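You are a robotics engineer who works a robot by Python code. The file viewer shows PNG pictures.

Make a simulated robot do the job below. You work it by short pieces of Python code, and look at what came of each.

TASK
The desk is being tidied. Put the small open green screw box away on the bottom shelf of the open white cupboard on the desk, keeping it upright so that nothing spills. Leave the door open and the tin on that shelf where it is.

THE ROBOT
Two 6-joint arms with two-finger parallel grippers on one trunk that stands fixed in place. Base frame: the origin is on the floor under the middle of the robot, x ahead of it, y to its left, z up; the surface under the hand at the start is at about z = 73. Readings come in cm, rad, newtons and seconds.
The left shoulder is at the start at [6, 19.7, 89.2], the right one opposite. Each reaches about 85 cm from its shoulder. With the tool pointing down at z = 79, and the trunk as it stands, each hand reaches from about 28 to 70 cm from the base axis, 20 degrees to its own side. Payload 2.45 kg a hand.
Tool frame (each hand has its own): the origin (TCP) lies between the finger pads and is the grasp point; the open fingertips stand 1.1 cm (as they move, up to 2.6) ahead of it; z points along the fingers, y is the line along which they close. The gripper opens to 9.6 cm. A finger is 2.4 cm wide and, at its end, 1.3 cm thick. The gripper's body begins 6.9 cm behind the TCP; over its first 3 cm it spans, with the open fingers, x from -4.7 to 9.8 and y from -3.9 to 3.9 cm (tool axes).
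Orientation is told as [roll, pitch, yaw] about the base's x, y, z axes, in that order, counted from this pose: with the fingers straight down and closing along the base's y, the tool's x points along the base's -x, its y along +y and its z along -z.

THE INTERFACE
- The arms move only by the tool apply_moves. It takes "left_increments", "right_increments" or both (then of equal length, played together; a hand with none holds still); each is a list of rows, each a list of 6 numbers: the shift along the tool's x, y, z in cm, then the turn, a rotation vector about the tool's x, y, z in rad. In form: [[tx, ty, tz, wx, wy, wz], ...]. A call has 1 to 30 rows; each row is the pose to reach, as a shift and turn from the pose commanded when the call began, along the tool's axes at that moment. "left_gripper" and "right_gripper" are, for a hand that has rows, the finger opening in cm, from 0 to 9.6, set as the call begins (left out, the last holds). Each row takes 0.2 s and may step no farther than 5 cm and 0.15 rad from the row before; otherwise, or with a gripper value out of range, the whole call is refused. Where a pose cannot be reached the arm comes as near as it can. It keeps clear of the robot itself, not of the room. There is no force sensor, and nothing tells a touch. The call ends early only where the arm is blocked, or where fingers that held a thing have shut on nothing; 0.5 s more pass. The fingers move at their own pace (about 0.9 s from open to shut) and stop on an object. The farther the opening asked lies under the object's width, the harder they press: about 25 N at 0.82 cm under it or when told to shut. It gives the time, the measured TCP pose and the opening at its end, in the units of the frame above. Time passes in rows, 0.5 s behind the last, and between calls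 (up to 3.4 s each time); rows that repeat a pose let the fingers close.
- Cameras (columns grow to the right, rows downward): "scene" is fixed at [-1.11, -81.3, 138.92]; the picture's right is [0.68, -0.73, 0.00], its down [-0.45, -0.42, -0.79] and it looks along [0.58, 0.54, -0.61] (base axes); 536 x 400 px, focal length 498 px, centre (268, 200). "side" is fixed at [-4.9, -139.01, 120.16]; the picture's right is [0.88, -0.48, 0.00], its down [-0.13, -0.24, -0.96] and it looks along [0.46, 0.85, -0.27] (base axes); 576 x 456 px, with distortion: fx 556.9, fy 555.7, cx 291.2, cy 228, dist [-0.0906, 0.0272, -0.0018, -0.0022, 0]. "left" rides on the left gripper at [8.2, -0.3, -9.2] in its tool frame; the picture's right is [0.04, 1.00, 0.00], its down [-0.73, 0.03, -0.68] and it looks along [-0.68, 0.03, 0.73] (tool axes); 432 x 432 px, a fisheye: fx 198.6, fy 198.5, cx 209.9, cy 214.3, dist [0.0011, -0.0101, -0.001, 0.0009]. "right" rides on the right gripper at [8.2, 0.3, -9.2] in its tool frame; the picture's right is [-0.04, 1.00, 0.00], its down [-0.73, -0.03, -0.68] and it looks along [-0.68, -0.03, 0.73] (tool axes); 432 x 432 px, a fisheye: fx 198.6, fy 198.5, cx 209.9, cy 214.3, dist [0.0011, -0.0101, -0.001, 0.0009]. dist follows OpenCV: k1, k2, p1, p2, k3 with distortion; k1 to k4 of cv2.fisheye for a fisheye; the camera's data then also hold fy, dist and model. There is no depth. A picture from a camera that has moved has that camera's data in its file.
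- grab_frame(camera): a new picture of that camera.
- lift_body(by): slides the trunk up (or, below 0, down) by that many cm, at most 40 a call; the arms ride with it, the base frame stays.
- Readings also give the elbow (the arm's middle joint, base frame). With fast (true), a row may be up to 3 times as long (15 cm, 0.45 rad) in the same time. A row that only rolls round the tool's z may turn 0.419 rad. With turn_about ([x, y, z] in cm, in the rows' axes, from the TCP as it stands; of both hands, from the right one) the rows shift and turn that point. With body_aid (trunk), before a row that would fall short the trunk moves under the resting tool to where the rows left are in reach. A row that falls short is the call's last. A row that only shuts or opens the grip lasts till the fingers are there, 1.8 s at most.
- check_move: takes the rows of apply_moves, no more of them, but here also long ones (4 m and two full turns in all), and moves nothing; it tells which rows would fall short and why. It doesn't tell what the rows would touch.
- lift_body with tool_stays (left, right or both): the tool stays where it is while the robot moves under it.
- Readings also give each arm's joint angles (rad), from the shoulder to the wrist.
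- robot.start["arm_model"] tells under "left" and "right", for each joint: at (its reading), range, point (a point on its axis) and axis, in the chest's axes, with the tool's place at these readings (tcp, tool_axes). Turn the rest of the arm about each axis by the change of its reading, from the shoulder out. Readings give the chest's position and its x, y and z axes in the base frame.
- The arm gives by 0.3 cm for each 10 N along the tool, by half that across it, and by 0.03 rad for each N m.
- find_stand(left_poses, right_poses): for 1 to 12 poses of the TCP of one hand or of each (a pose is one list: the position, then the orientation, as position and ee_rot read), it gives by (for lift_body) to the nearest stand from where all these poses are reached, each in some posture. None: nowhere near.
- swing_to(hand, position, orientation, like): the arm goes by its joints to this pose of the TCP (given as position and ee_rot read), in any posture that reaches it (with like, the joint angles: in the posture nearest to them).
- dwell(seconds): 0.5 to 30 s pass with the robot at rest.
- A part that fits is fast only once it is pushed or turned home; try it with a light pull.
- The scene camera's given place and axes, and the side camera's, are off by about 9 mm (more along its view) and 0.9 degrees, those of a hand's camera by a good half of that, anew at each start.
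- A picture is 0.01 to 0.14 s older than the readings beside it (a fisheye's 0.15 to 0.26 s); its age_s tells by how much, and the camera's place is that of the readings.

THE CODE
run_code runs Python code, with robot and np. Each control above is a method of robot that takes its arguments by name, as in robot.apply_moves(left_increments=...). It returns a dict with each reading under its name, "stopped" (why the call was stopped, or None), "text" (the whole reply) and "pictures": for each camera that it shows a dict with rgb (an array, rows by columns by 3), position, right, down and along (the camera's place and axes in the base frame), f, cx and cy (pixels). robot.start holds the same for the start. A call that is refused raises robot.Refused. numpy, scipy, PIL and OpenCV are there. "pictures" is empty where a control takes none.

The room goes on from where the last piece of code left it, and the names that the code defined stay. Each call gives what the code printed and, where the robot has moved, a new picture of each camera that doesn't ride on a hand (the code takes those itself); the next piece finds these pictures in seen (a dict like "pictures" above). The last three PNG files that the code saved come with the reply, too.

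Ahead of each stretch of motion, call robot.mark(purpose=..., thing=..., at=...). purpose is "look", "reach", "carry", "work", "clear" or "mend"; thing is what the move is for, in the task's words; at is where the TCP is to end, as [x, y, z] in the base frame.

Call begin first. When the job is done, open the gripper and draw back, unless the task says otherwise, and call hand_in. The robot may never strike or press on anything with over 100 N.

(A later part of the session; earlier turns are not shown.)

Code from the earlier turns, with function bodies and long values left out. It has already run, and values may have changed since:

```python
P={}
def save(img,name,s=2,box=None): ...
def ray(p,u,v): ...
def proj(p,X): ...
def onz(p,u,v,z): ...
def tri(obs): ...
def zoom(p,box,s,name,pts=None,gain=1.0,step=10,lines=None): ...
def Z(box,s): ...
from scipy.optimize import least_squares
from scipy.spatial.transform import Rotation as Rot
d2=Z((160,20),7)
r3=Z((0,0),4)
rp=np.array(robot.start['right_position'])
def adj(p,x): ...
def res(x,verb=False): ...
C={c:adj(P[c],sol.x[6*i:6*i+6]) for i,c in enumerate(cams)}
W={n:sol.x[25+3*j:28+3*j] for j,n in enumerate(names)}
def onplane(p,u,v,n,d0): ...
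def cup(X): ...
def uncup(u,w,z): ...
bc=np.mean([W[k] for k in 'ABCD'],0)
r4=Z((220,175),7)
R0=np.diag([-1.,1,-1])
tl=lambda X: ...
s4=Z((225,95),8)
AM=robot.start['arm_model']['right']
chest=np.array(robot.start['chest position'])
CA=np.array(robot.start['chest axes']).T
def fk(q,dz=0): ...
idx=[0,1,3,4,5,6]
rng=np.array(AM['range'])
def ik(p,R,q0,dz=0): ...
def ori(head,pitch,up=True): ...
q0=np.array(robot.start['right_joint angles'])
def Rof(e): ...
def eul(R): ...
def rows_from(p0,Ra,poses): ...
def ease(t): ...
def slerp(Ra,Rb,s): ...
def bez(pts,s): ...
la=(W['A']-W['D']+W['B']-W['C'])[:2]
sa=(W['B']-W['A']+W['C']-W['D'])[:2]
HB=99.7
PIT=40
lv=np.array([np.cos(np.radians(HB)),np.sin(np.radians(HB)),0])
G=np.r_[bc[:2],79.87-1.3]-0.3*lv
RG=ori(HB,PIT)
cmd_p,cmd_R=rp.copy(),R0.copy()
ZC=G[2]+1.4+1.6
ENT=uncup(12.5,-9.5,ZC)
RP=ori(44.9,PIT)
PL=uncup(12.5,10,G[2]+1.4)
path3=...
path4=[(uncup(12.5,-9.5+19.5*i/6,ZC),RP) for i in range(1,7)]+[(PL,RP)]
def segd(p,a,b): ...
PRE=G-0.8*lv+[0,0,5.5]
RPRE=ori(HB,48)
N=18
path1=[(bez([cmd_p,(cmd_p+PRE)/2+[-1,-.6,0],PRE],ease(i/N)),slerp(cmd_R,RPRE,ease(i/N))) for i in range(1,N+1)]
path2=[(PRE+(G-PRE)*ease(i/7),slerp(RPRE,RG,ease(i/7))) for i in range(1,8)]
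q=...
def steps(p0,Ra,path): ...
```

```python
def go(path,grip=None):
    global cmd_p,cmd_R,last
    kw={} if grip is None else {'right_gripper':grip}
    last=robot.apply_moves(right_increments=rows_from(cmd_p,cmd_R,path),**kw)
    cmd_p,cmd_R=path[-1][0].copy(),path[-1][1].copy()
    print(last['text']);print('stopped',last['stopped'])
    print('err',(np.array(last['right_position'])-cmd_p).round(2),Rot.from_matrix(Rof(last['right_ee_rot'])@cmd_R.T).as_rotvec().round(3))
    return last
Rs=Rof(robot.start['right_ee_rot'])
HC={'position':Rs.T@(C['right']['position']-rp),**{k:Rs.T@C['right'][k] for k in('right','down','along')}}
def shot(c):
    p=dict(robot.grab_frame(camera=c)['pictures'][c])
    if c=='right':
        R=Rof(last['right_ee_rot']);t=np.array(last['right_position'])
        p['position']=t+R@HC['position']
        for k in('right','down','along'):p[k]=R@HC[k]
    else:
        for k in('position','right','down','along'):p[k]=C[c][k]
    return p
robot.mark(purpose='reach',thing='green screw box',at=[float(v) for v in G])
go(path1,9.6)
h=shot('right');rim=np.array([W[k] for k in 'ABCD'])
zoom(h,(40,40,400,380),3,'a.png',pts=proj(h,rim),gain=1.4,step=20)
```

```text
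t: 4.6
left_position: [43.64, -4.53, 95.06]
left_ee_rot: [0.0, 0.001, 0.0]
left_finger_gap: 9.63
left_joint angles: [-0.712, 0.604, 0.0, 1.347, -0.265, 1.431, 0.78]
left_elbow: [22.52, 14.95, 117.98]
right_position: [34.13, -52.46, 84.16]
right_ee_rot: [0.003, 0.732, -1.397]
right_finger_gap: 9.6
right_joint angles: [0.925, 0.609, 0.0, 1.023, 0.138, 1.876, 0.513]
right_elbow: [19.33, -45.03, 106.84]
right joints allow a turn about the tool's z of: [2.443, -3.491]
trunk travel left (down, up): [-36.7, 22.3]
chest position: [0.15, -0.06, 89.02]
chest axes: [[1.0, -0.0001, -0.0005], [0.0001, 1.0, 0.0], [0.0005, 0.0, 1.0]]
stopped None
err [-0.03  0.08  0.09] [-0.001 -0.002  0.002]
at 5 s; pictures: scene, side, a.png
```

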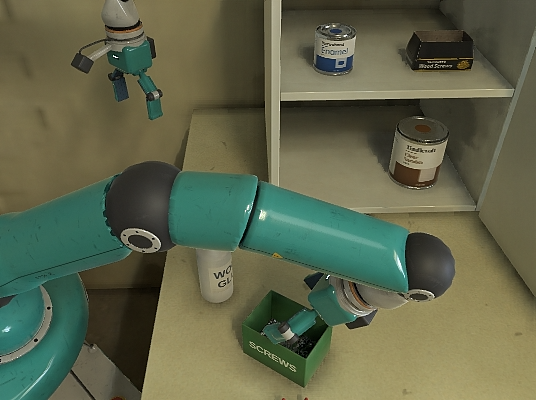

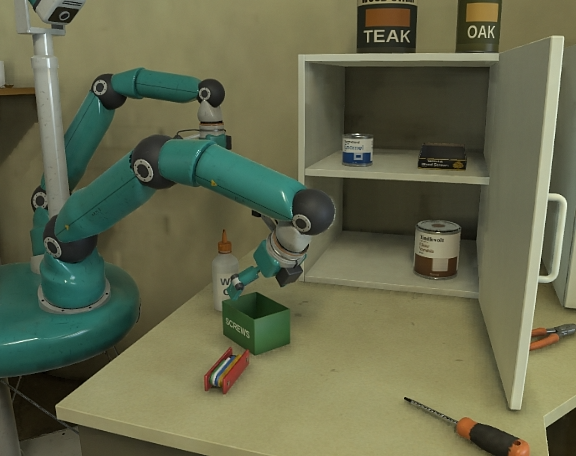

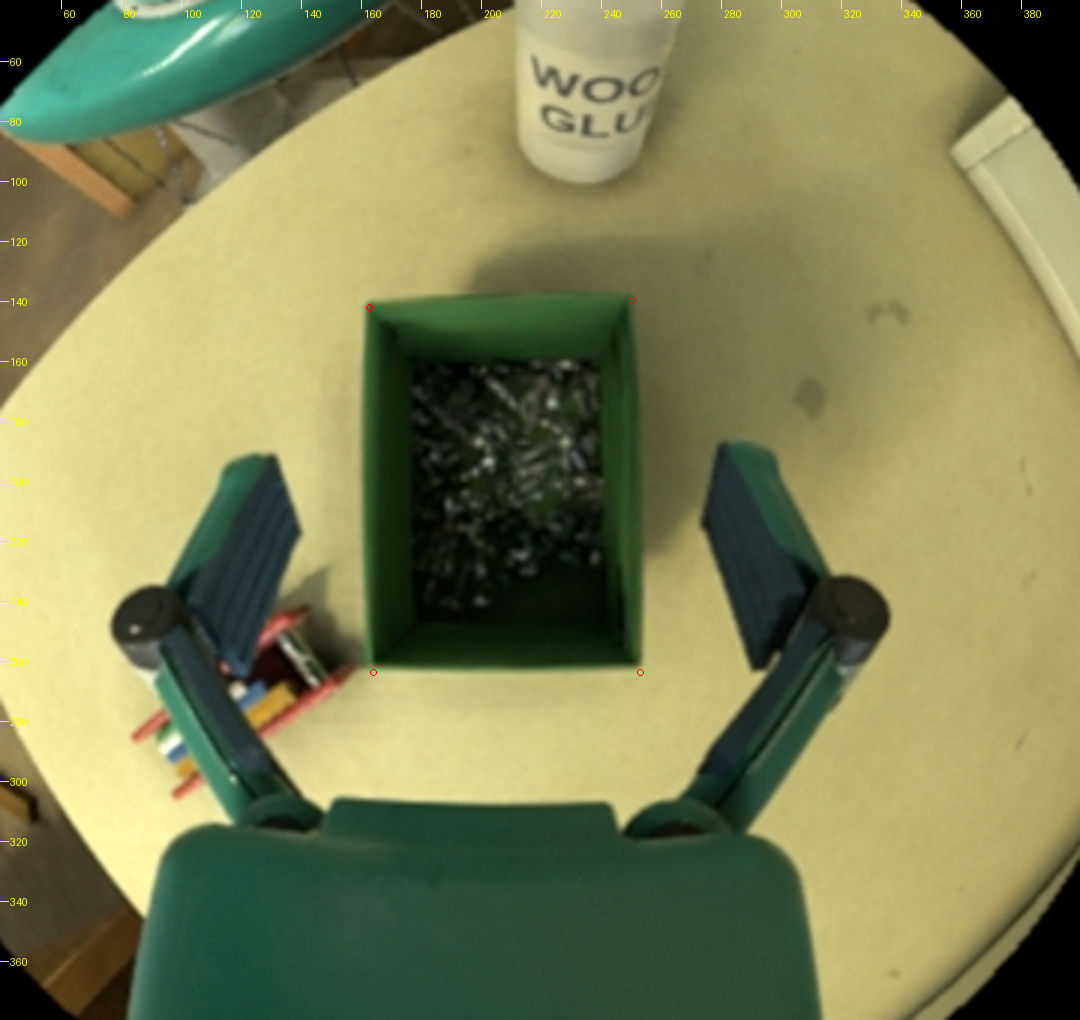

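```python
G=G+0.1*lv+[0,0,-0.1]
path2=[(PRE+(G-PRE)*ease(i/6),slerp(RPRE,RG,ease(i/6))) for i in range(1,7)]
go(path2)
if last['stopped'] is None and np.linalg.norm(np.array(last['right_position'])-G)<0.4:
    go([(G,RG)],6.7)
grasp_read=last
h=shot('right');h_grasp=h
zoom(h,(40,40,400,380),3,'a.png',pts=proj(h,rim),gain=1.4,step=20)
d=shot('side');zoom(d,(190,220,350,380),6,'b.png',pts=proj(d,rim),gain=1.3,step=20)
```

```text
t: 6.1
left_position: [43.63, -4.53, 95.07]
left_ee_rot: [0.0, 0.001, 0.0]
left_finger_gap: 9.63
left_joint angles: [-0.712, 0.602, 0.0, 1.347, -0.265, 1.431, 0.78]
left_elbow: [22.52, 14.95, 117.98]
right_position: [34.03, -51.71, 78.61]
right_ee_rot: [0.006, 0.872, -1.392]
right_finger_gap: 9.6
right_joint angles: [0.963, 0.75, 0.0, 1.011, 0.183, 1.88, 0.469]
right_elbow: [20.59, -46.96, 102.78]
right joints allow a turn about the tool's z of: [2.443, -3.491]
trunk travel left (down, up): [-36.7, 22.3]
chest position: [0.14, -0.07, 89.02]
chest axes: [[1.0, -0.0001, -0.0005], [0.0001, 1.0, 0.0001], [0.0005, -0.0001, 1.0]]
stopped None
err [ 0.02 -0.06  0.14] [ 0.    -0.004  0.005]
t: 6.9
left_position: [43.64, -4.53, 95.06]
left_ee_rot: [0.0, 0.001, 0.0]
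left_finger_gap: 9.63
left_joint angles: [-0.712, 0.604, 0.0, 1.347, -0.265, 1.431, 0.78]
left_elbow: [22.52, 14.95, 117.98]
right_position: [34.01, -51.66, 78.64]
right_ee_rot: [0.007, 0.872, -1.395]
right_finger_gap: 7.83
right_joint angles: [0.963, 0.747, 0.0, 1.014, 0.182, 1.878, 0.469]
right_elbow: [20.59, -46.96, 102.78]
right joints allow a turn about the tool's z of: [2.443, -3.491]
trunk travel left (down, up): [-36.7, 22.3]
chest position: [0.14, -0.06, 89.02]
chest axes: [[1.0, -0.0001, -0.0005], [0.0001, 1.0, 0.0], [0.0005, 0.0, 1.0]]
stopped None
err [ 0.   -0.01  0.17] [ 0.    -0.005  0.001]
at 7 s; pictures: scene, side, a.png, b.png
```

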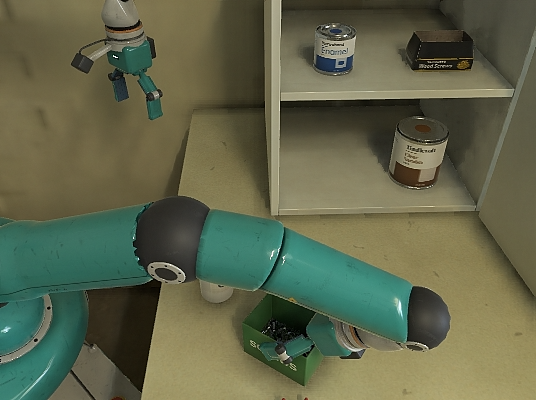

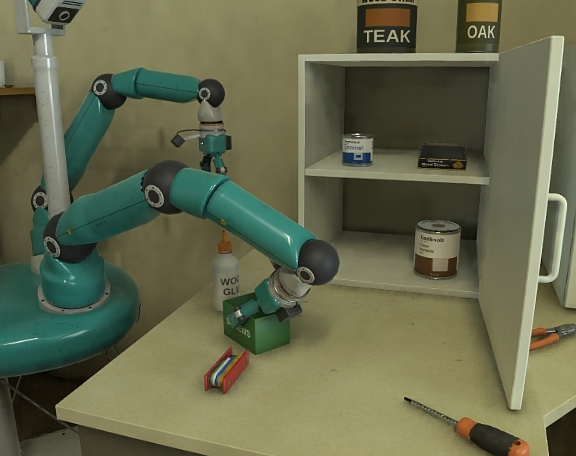

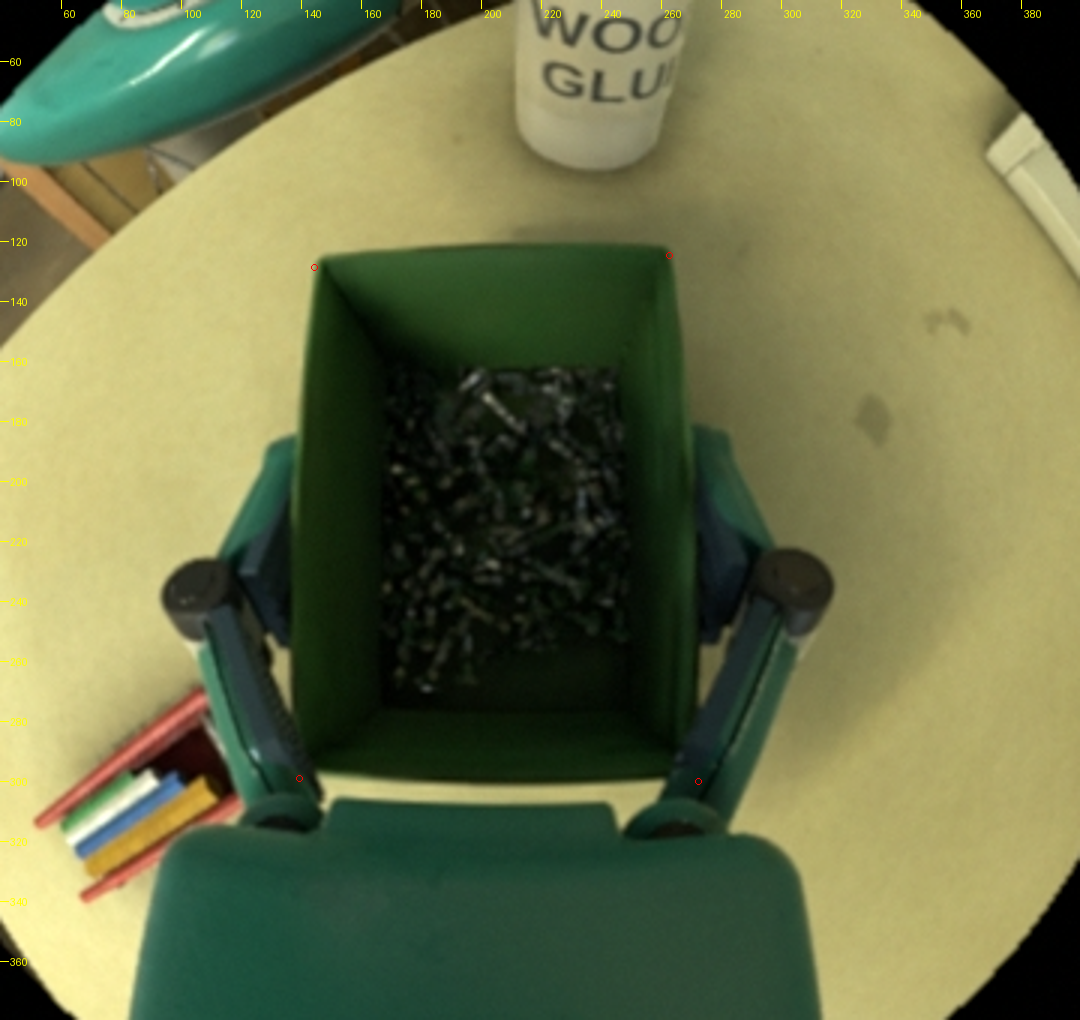

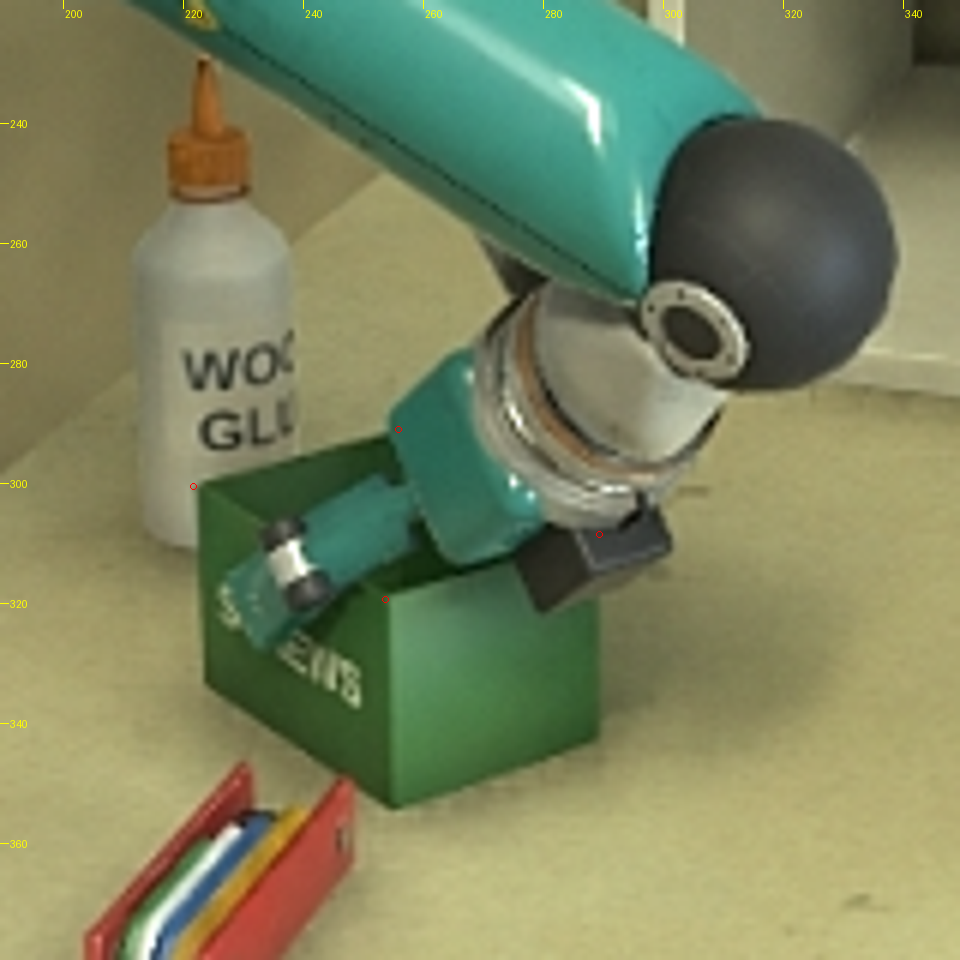

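```python
ZC=81.6
ENT=uncup(12.5,-9,ZC)
N=20
path3=[(bez([G,G+[0,0,7],uncup(12.5,-24,ZC+1),ENT],ease(i/N)),ori(HB+(44.9-HB)*ease(max(0,(i-3)/(N-3))),PIT)) for i in range(1,N+1)]
print(steps(cmd_p,cmd_R,path3))
ck=robot.check_move(right_increments=rows_from(cmd_p,cmd_R,path3+[(uncup(12.5,10,ZC),RP),(uncup(12.5,10,80),RP)]))['text'];print(ck)
if 'every row' in ck:
    robot.mark(purpose='carry',thing='green screw box',at=[float(v) for v in uncup(12.5,10,80.0)])
    go(path3)
    Rg=Rof(grasp_read['right_ee_rot']);pg=np.array(grasp_read['right_position'])
    box8=np.vstack([rim,rim-[0,0,6.87]])+0.12*lv
    boxT=(box8-pg)@Rg
    def boxnow(): return np.array(last['right_position'])+boxT@Rof(last['right_ee_rot']).T
    print([cup(b) for b in boxnow()])
    h=shot('right');h_ent=h
    feats=np.array([uncup(0,0,74.4),uncup(40.5,0,74.4),W['tin'],W['cFL'],W['spot'],W['spot6']])
    zoom(h,(0,0,432,380),3,'a.png',pts=proj(h,np.vstack([boxnow()[:4],feats])),gain=1.4,step=20,lines=[proj(h,[uncup(u,0,z) for u in np.linspace(0,8,10)]) for z in(73,74.4)])
    d=shot('side');zoom(d,(260,130,480,340),5,'b.png',pts=proj(d,boxnow()),gain=1.3,step=20)
```

```text
(np.float64(2.5437152362342483), 0.08429446493592986)
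every row is in reach
t: 11.8
left_position: [43.66, -4.41, 95.17]
left_ee_rot: [0.0, 0.001, 0.0]
left_finger_gap: 9.63
left_joint angles: [-0.712, 0.604, 0.0, 1.347, -0.265, 1.431, 0.78]
left_elbow: [22.52, 14.95, 117.98]
right_position: [59.53, -43.82, 81.76]
right_ee_rot: [-0.002, 0.878, -2.356]
right_finger_gap: 7.83
right_joint angles: [0.651, 0.682, 0.0, 1.185, 0.691, 1.079, 1.316]
right_elbow: [24.86, -41.23, 106.62]
right joints allow a turn about the tool's z of: [1.571, -4.189]
trunk travel left (down, up): [-36.7, 22.3]
chest position: [0.16, -0.07, 89.02]
chest axes: [[1.0, 0.0, -0.0007], [0.0, 1.0, 0.0001], [0.0007, -0.0001, 1.0]]
stopped None
err [-0.09  0.09  0.16] [ 0.005 -0.003  0.003]
[array([ 8.47, -3.28, 83.04]), array([16.23, -3.29, 83.05]), array([ 16.28, -14.08,  82.92]), array([  8.52, -14.07,  82.94]), array([ 8.43, -3.24, 76.17]), array([16.19, -3.25, 76.18]), array([ 16.24, -14.04,  76.05]), array([  8.48, -14.03,  76.07])]
at 12 s; pictures: scene, side, a.png, b.png
```

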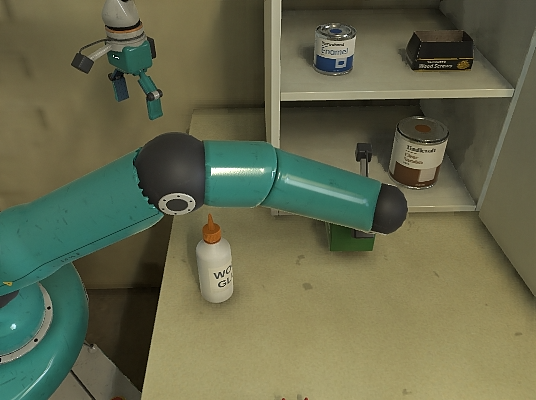

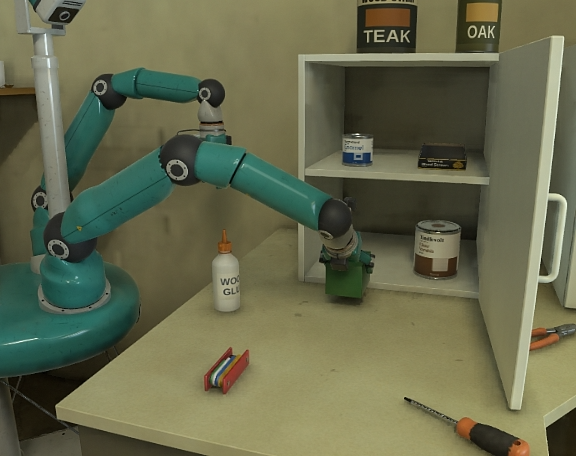

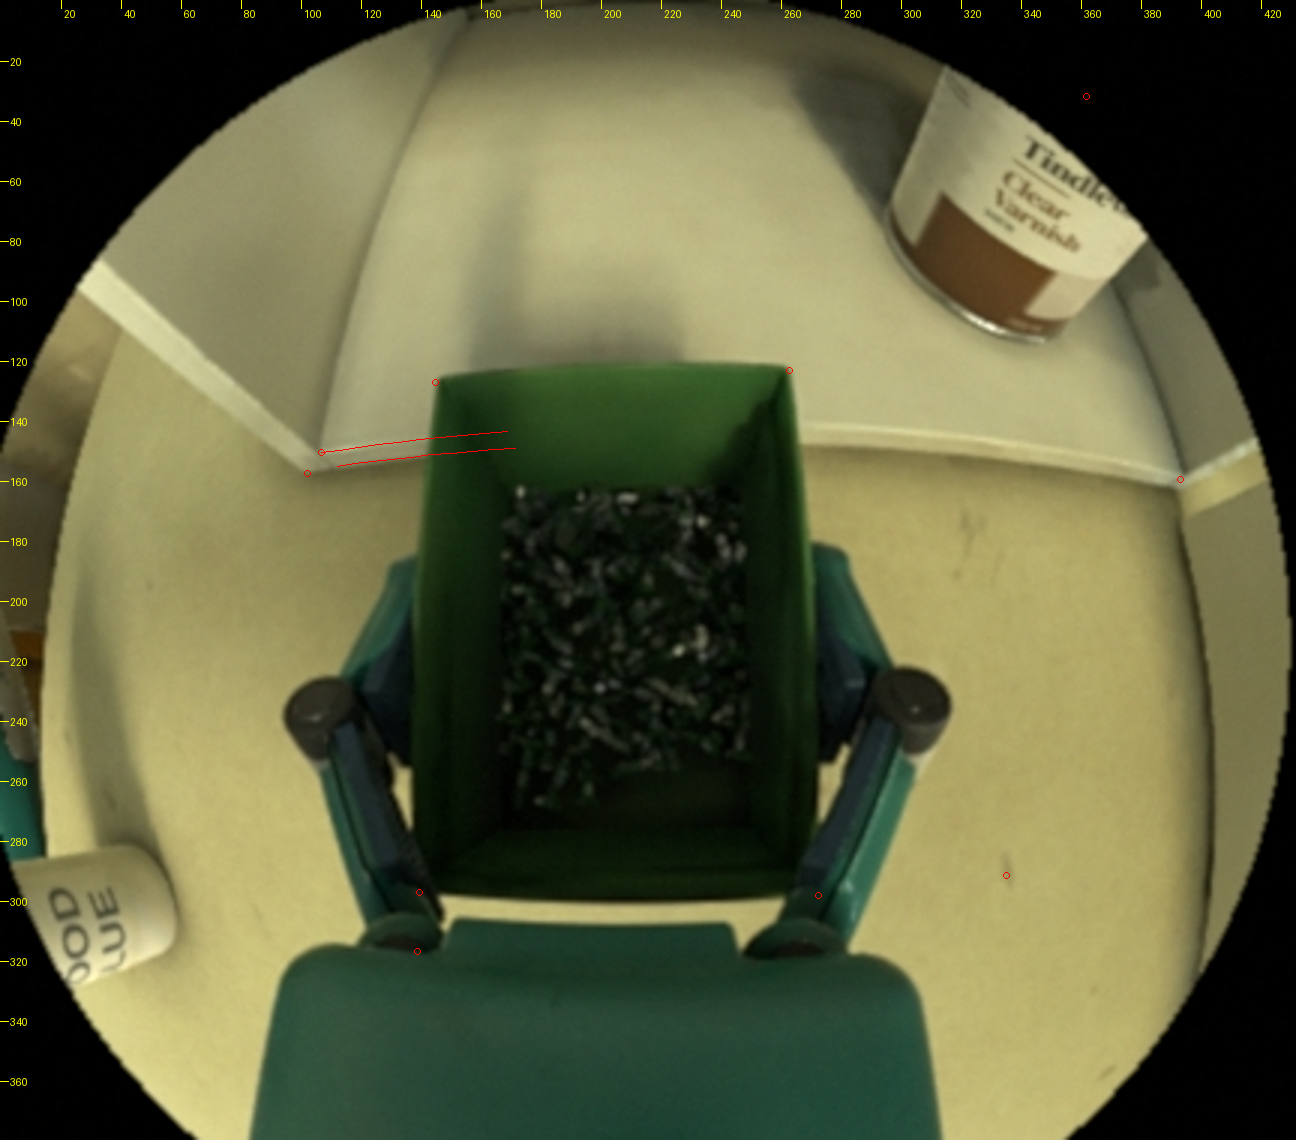

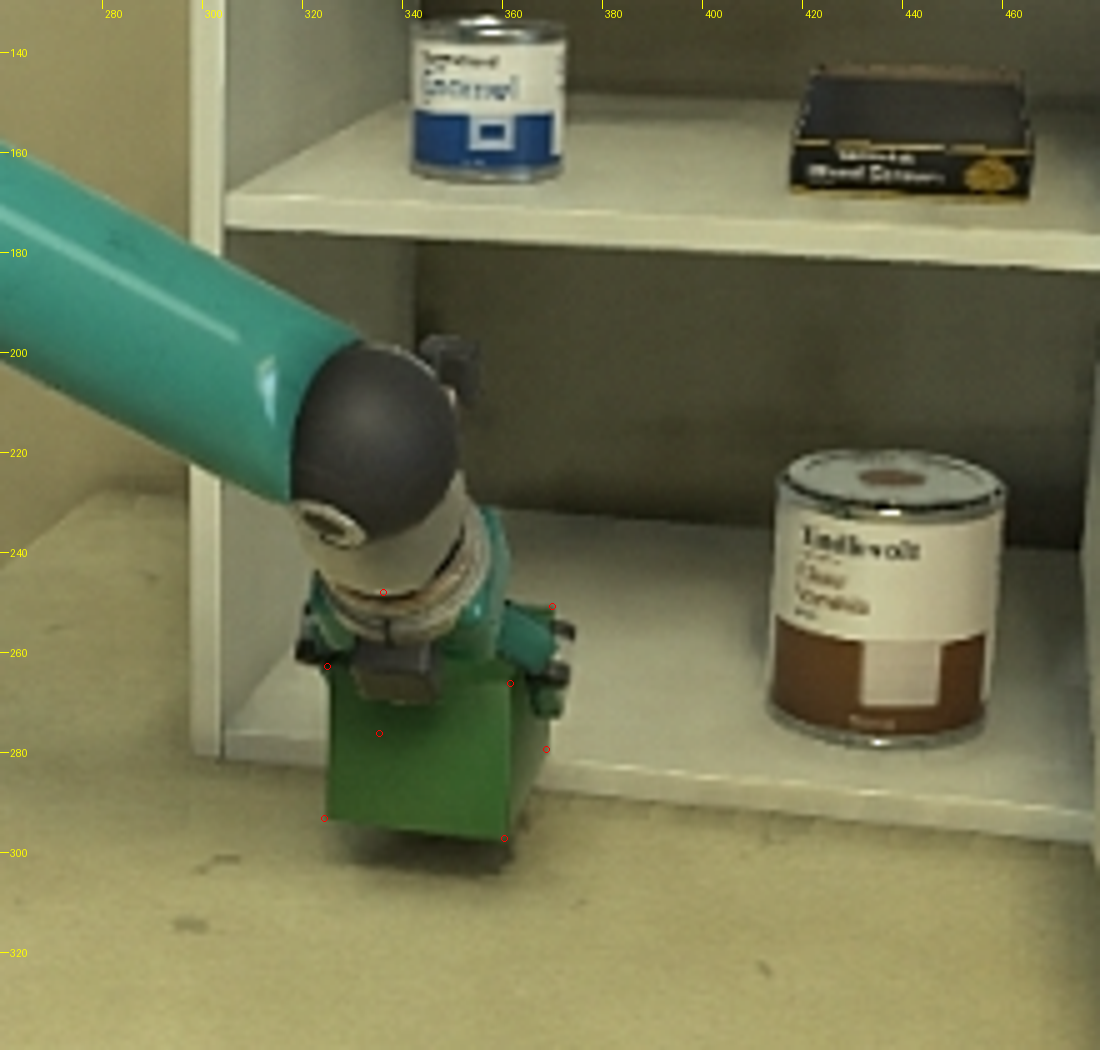

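```python
X,e=tri([(C['side'],349.5,196.8),(C['scene'],363,146)]);print('camera top',cup(X),e)
if X[2]<97.8:
    N=14
    path4=[]
    for i in range(1,N+1):
        w=-9+19*ease(min(1,i/11))
        z=ZC-0.2*min(1,i/3)-(ZC-0.2-79.9)*ease(np.clip((i-9)/5,0,1))
        path4.append((uncup(12.5,w,z),RP))
    print(steps(cmd_p,cmd_R,path4))
    go(path4)
    print([cup(b) for b in boxnow()])
    h=shot('right');h_pl=h
    zoom(h,(0,0,432,380),3,'a.png',pts=proj(h,np.vstack([boxnow()[:4],feats])),gain=1.6,step=20)
    d=shot('side');zoom(d,(260,130,480,340),5,'b.png',pts=proj(d,boxnow()),gain=1.3,step=20)
    d=shot('scene');zoom(d,(260,60,480,240),5,'c.png',pts=proj(d,boxnow()),gain=1.3,step=20)
```

```text
camera top [ 12.75 -11.62  96.7 ] [0.2, 0.2]
(np.float64(2.5837716003005267), 0.0)
t: 14.9
left_position: [43.66, -4.39, 95.18]
left_ee_rot: [0.0, 0.001, 0.0]
left_finger_gap: 9.63
left_joint angles: [-0.712, 0.604, 0.0, 1.347, -0.265, 1.431, 0.78]
left_elbow: [22.52, 14.95, 117.98]
right_position: [73.1, -30.59, 80.23]
right_ee_rot: [0.006, 0.877, -2.352]
right_finger_gap: 7.83
right_joint angles: [0.342, 0.979, 0.0, 0.817, 0.595, 0.951, 1.646]
right_elbow: [34.23, -34.38, 100.77]
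right joints allow a turn about the tool's z of: [1.222, -4.538]
trunk travel left (down, up): [-36.7, 22.3]
chest position: [0.16, -0.05, 89.03]
chest axes: [[1.0, 0.0, -0.0006], [0.0, 1.0, -0.0001], [0.0006, 0.0001, 1.0]]
stopped None
err [ 0.01 -0.09  0.33] [ 0.    -0.006  0.001]
[array([ 8.67, 15.68, 81.49]), array([16.43, 15.66, 81.54]), array([16.46,  4.87, 81.42]), array([ 8.71,  4.89, 81.39]), array([ 8.67, 15.71, 74.62]), array([16.43, 15.69, 74.67]), array([16.46,  4.9 , 74.55]), array([ 8.7 ,  4.93, 74.52])]
at 15 s; pictures: scene, side, a.png, b.png, c.png
```

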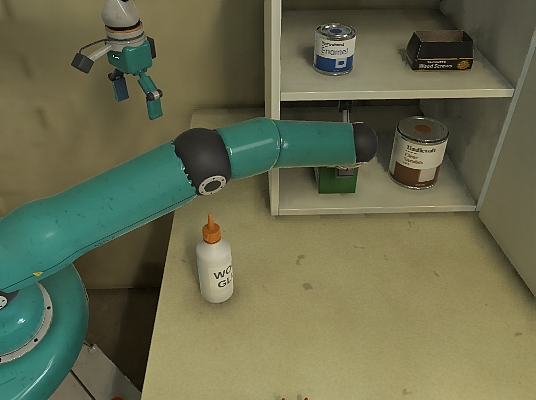

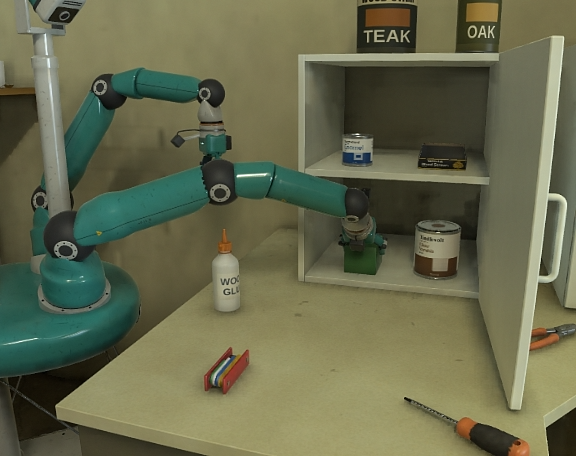

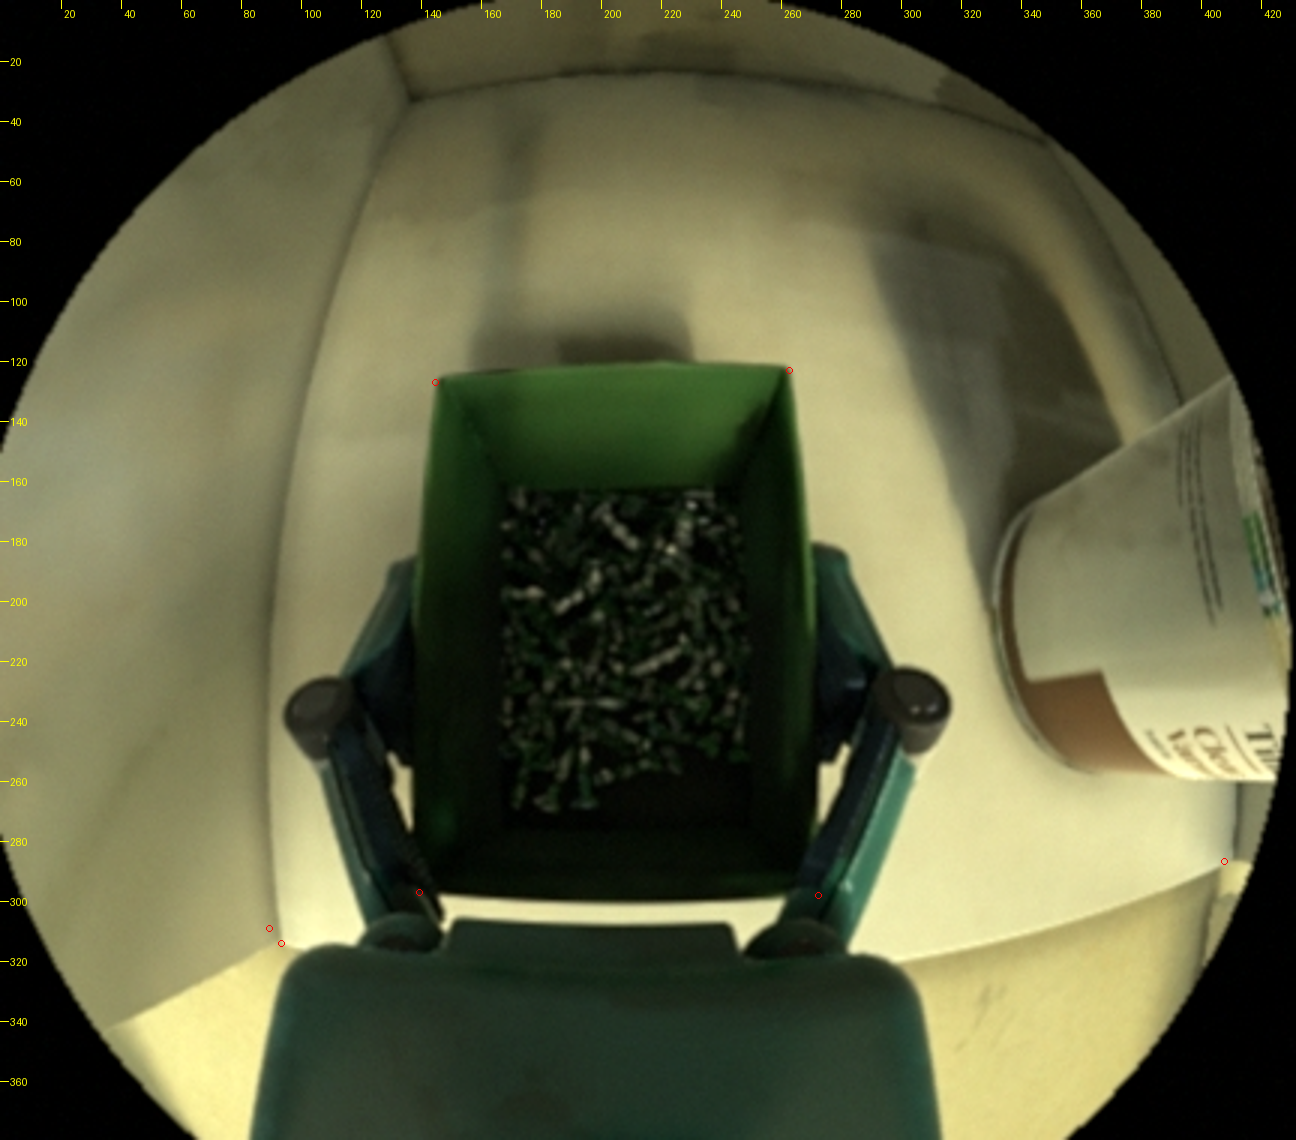

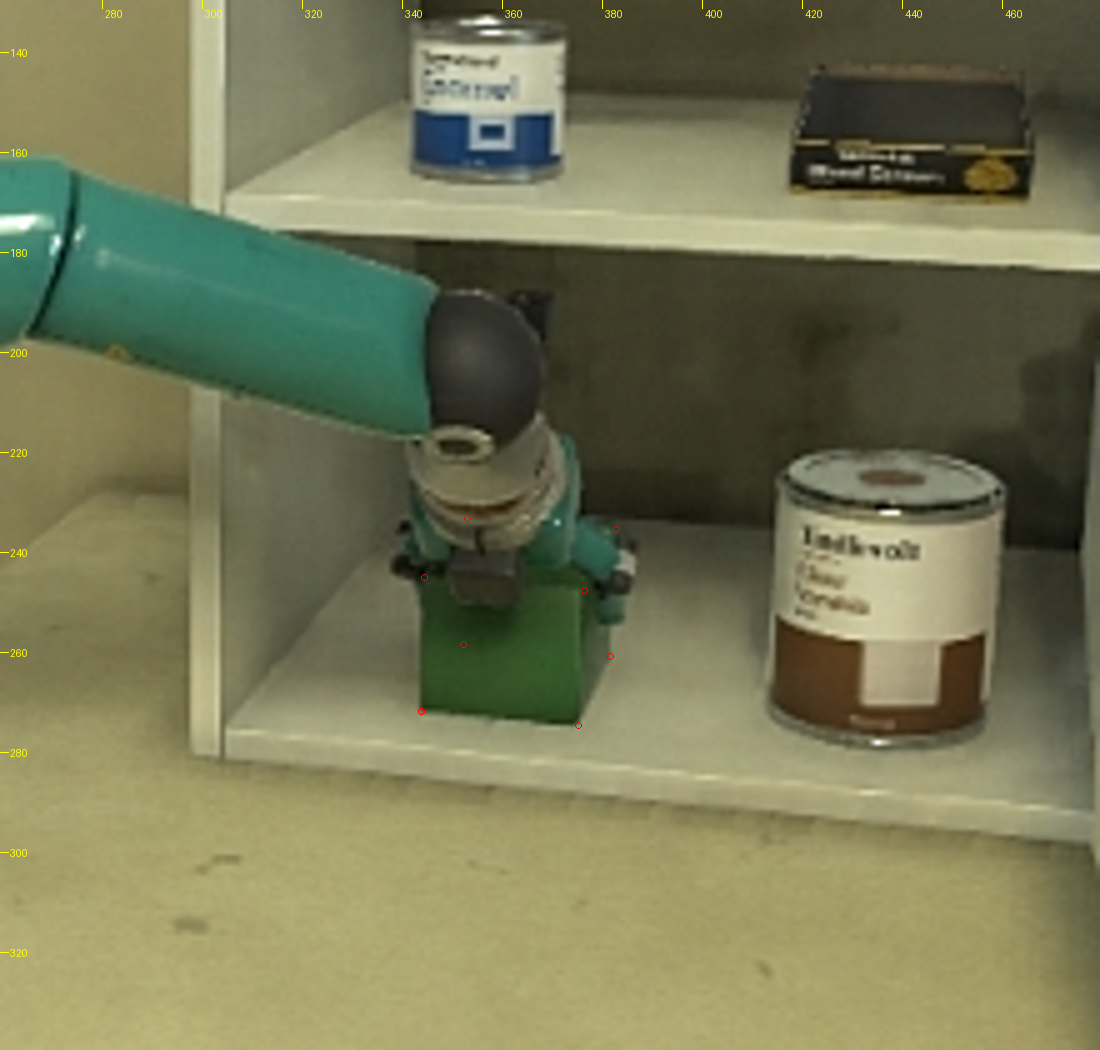

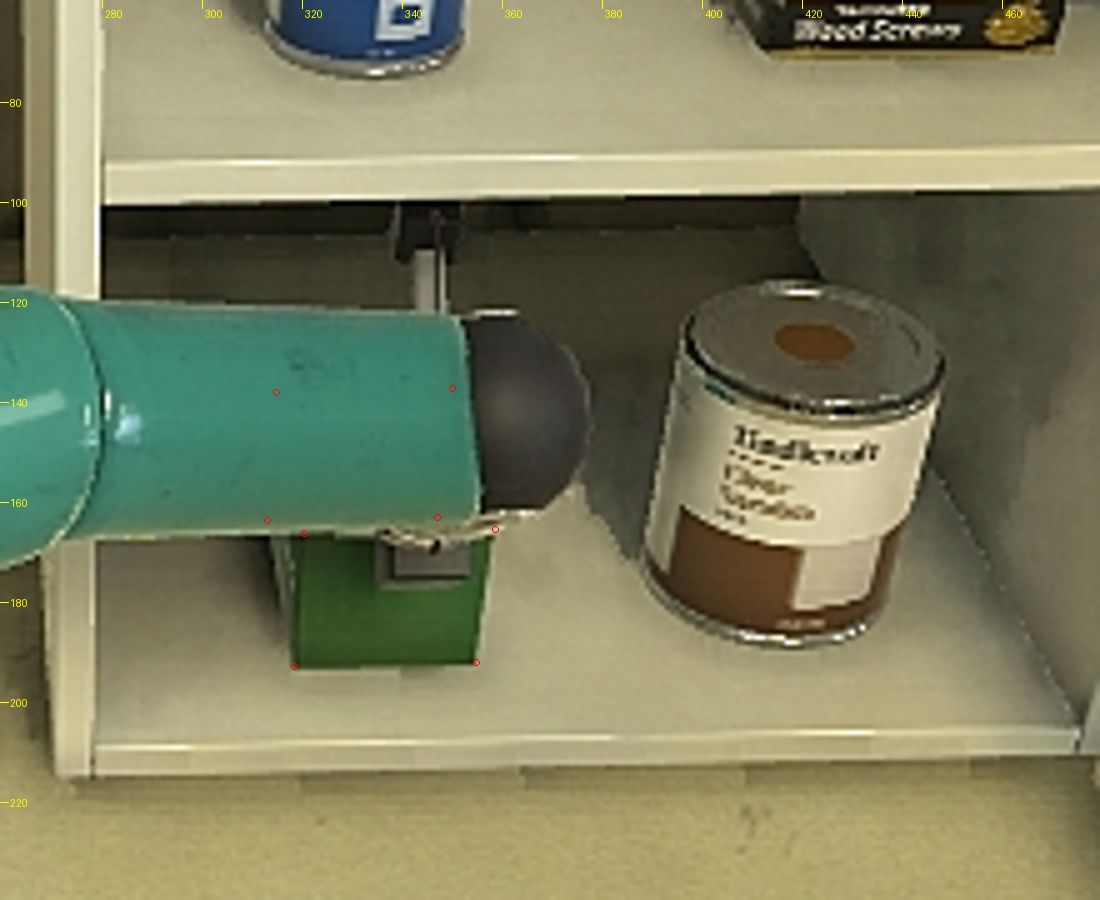

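```python
OUT=uncup(12.5,-14,84)
robot.mark(purpose='clear',thing='green screw box',at=[float(v) for v in OUT])
go([(cmd_p,cmd_R)],9.6)
if last['right_finger_gap']>9.3:
    N=12
    path5=[(bez([cmd_p,uncup(12.5,4,81),uncup(12.5,-6,80.8),OUT],ease(i/N)),RP) for i in range(1,N+1)]
    print([cup(p) for p,_ in path5],steps(cmd_p,cmd_R,path5))
    go(path5)
    h=shot('right');zoom(h,(0,0,432,380),3,'a.png',gain=1.4,step=20)
    d=shot('side');d2_=shot('scene')
    zoom(d,(260,130,480,340),5,'b.png',gain=1.3,step=20,pts=proj(d,W['tin']))
    save(np.vstack([np.abs(d['rgb'].astype(int)-P['side']['rgb']).clip(0,85)[:,:536]*3,np.abs(d2_['rgb'].astype(int)-P['scene']['rgb']).clip(0,85)*3]),'c.png',1.5)
```

```text
t: 15.8
left_position: [43.66, -4.4, 95.18]
left_ee_rot: [0.0, 0.001, 0.0]
left_finger_gap: 9.63
left_joint angles: [-0.712, 0.604, 0.0, 1.347, -0.265, 1.431, 0.78]
left_elbow: [22.52, 14.95, 117.98]
right_position: [72.92, -30.51, 79.9]
right_ee_rot: [0.002, 0.876, -2.354]
right_finger_gap: 9.56
right_joint angles: [0.342, 0.979, 0.0, 0.822, 0.595, 0.948, 1.644]
right_elbow: [34.23, -34.38, 100.77]
right joints allow a turn about the tool's z of: [1.222, -4.538]
trunk travel left (down, up): [-36.7, 22.3]
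chest position: [0.16, -0.06, 89.02]
chest axes: [[1.0, 0.0, -0.0007], [0.0, 1.0, 0.0], [0.0007, 0.0, 1.0]]
stopped None
err [-0.17 -0.01  0.  ] [ 0.001 -0.003  0.002]
[array([12.5 ,  9.64, 79.96]), array([12.5 ,  8.6 , 80.12]), array([12.5 ,  6.92, 80.34]), array([12.5 ,  4.63, 80.58]), array([12.5 ,  1.85, 80.84]), array([12.5 , -1.25, 81.16]), array([12.5 , -4.44, 81.58]), array([12.5 , -7.48, 82.11]), array([ 12.5 , -10.13,  82.73]), array([ 12.5 , -12.19,  83.34]), array([ 12.5 , -13.53,  83.82]), array([ 12.5, -14. ,  84. ])] (np.float64(3.2200406891621722), 0.0)
t: 18.6
left_position: [43.65, -4.41, 95.18]
left_ee_rot: [0.0, 0.001, 0.0]
left_finger_gap: 9.63
left_joint angles: [-0.712, 0.604, 0.0, 1.347, -0.265, 1.431, 0.78]
left_elbow: [22.52, 14.95, 117.98]
right_position: [55.96, -47.27, 84.26]
right_ee_rot: [0.005, 0.875, -2.351]
right_finger_gap: 9.56
right_joint angles: [0.731, 0.614, 0.0, 1.18, 0.677, 1.18, 1.297]
right_elbow: [22.43, -42.07, 107.81]
right joints allow a turn about the tool's z of: [1.571, -4.189]
trunk travel left (down, up): [-36.7, 22.3]
chest position: [0.16, -0.07, 89.02]
chest axes: [[1.0, 0.0, -0.0006], [0.0, 1.0, 0.0001], [0.0006, -0.0001, 1.0]]
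stopped None
err [-0.12  0.17  0.26] [-0.001 -0.004  0.003]
at 19 s; pictures: scene, side, a.png, b.png, c.png
```

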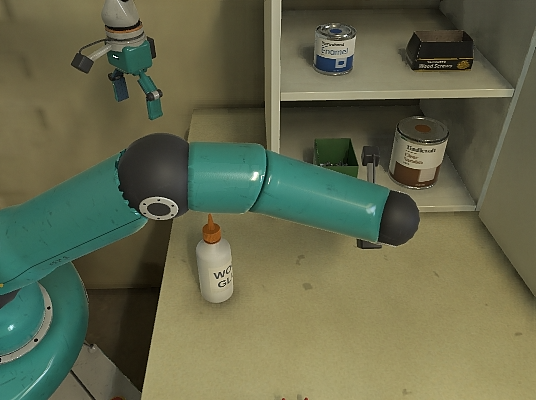

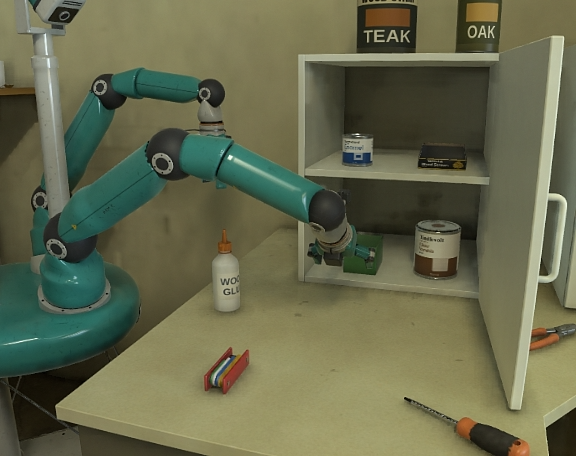

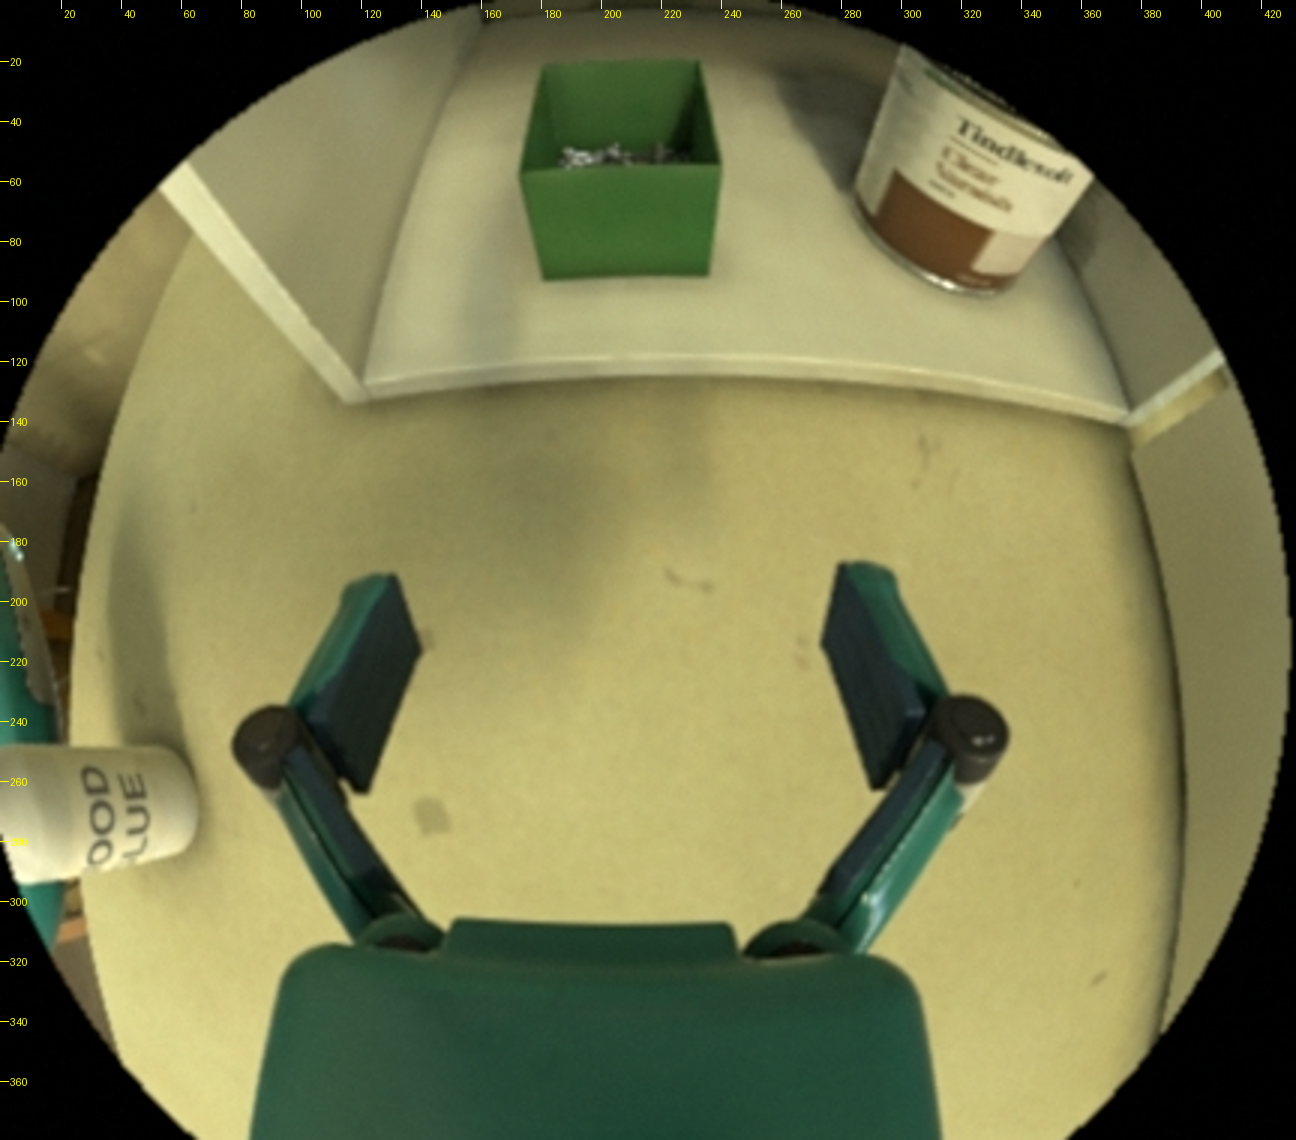

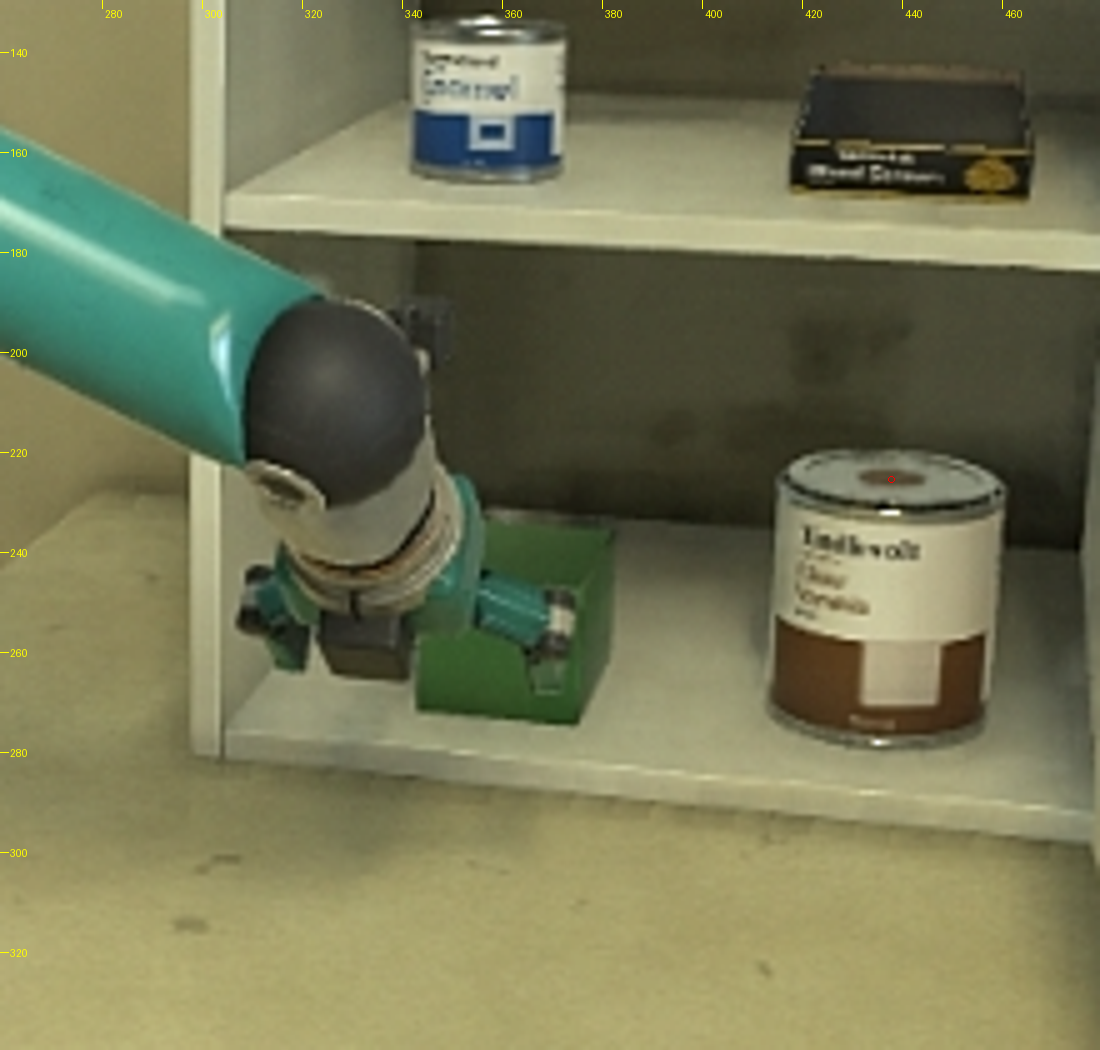

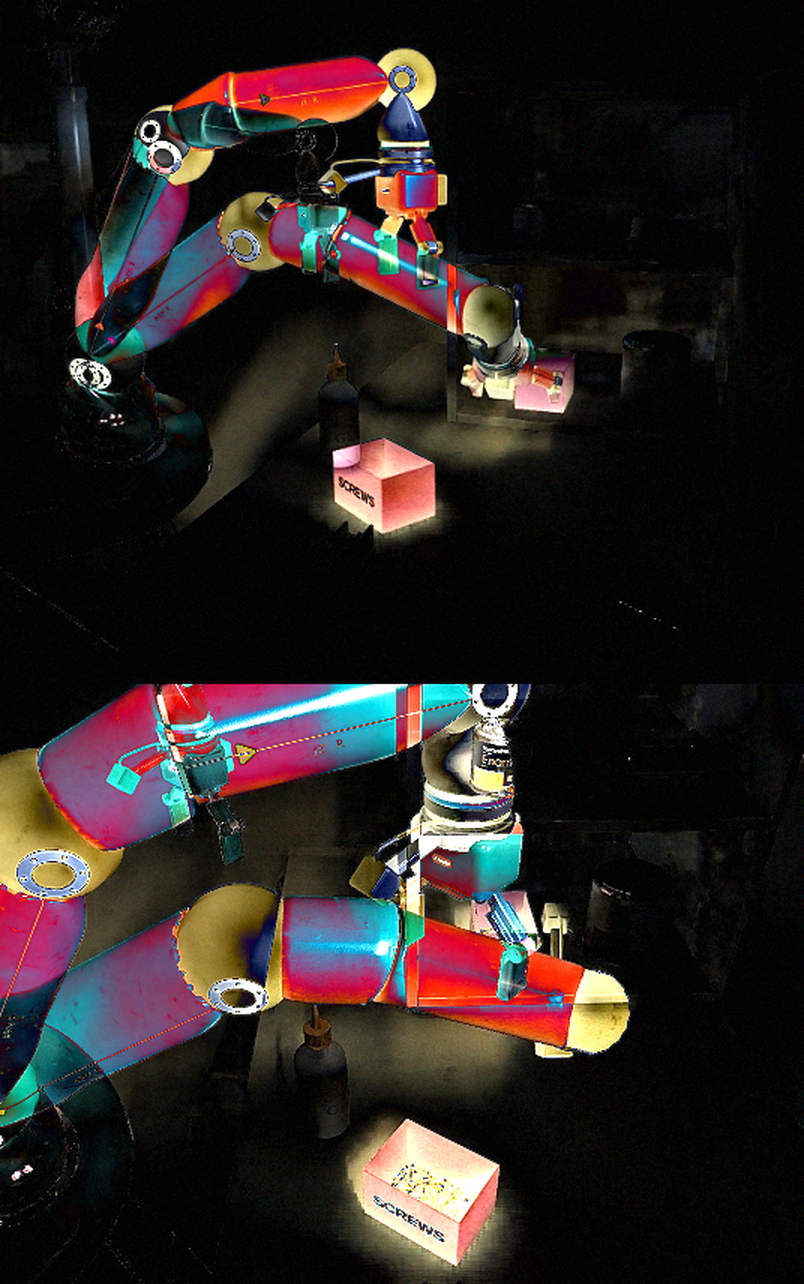

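Request:
hand_in()

```text
Handed in.
```

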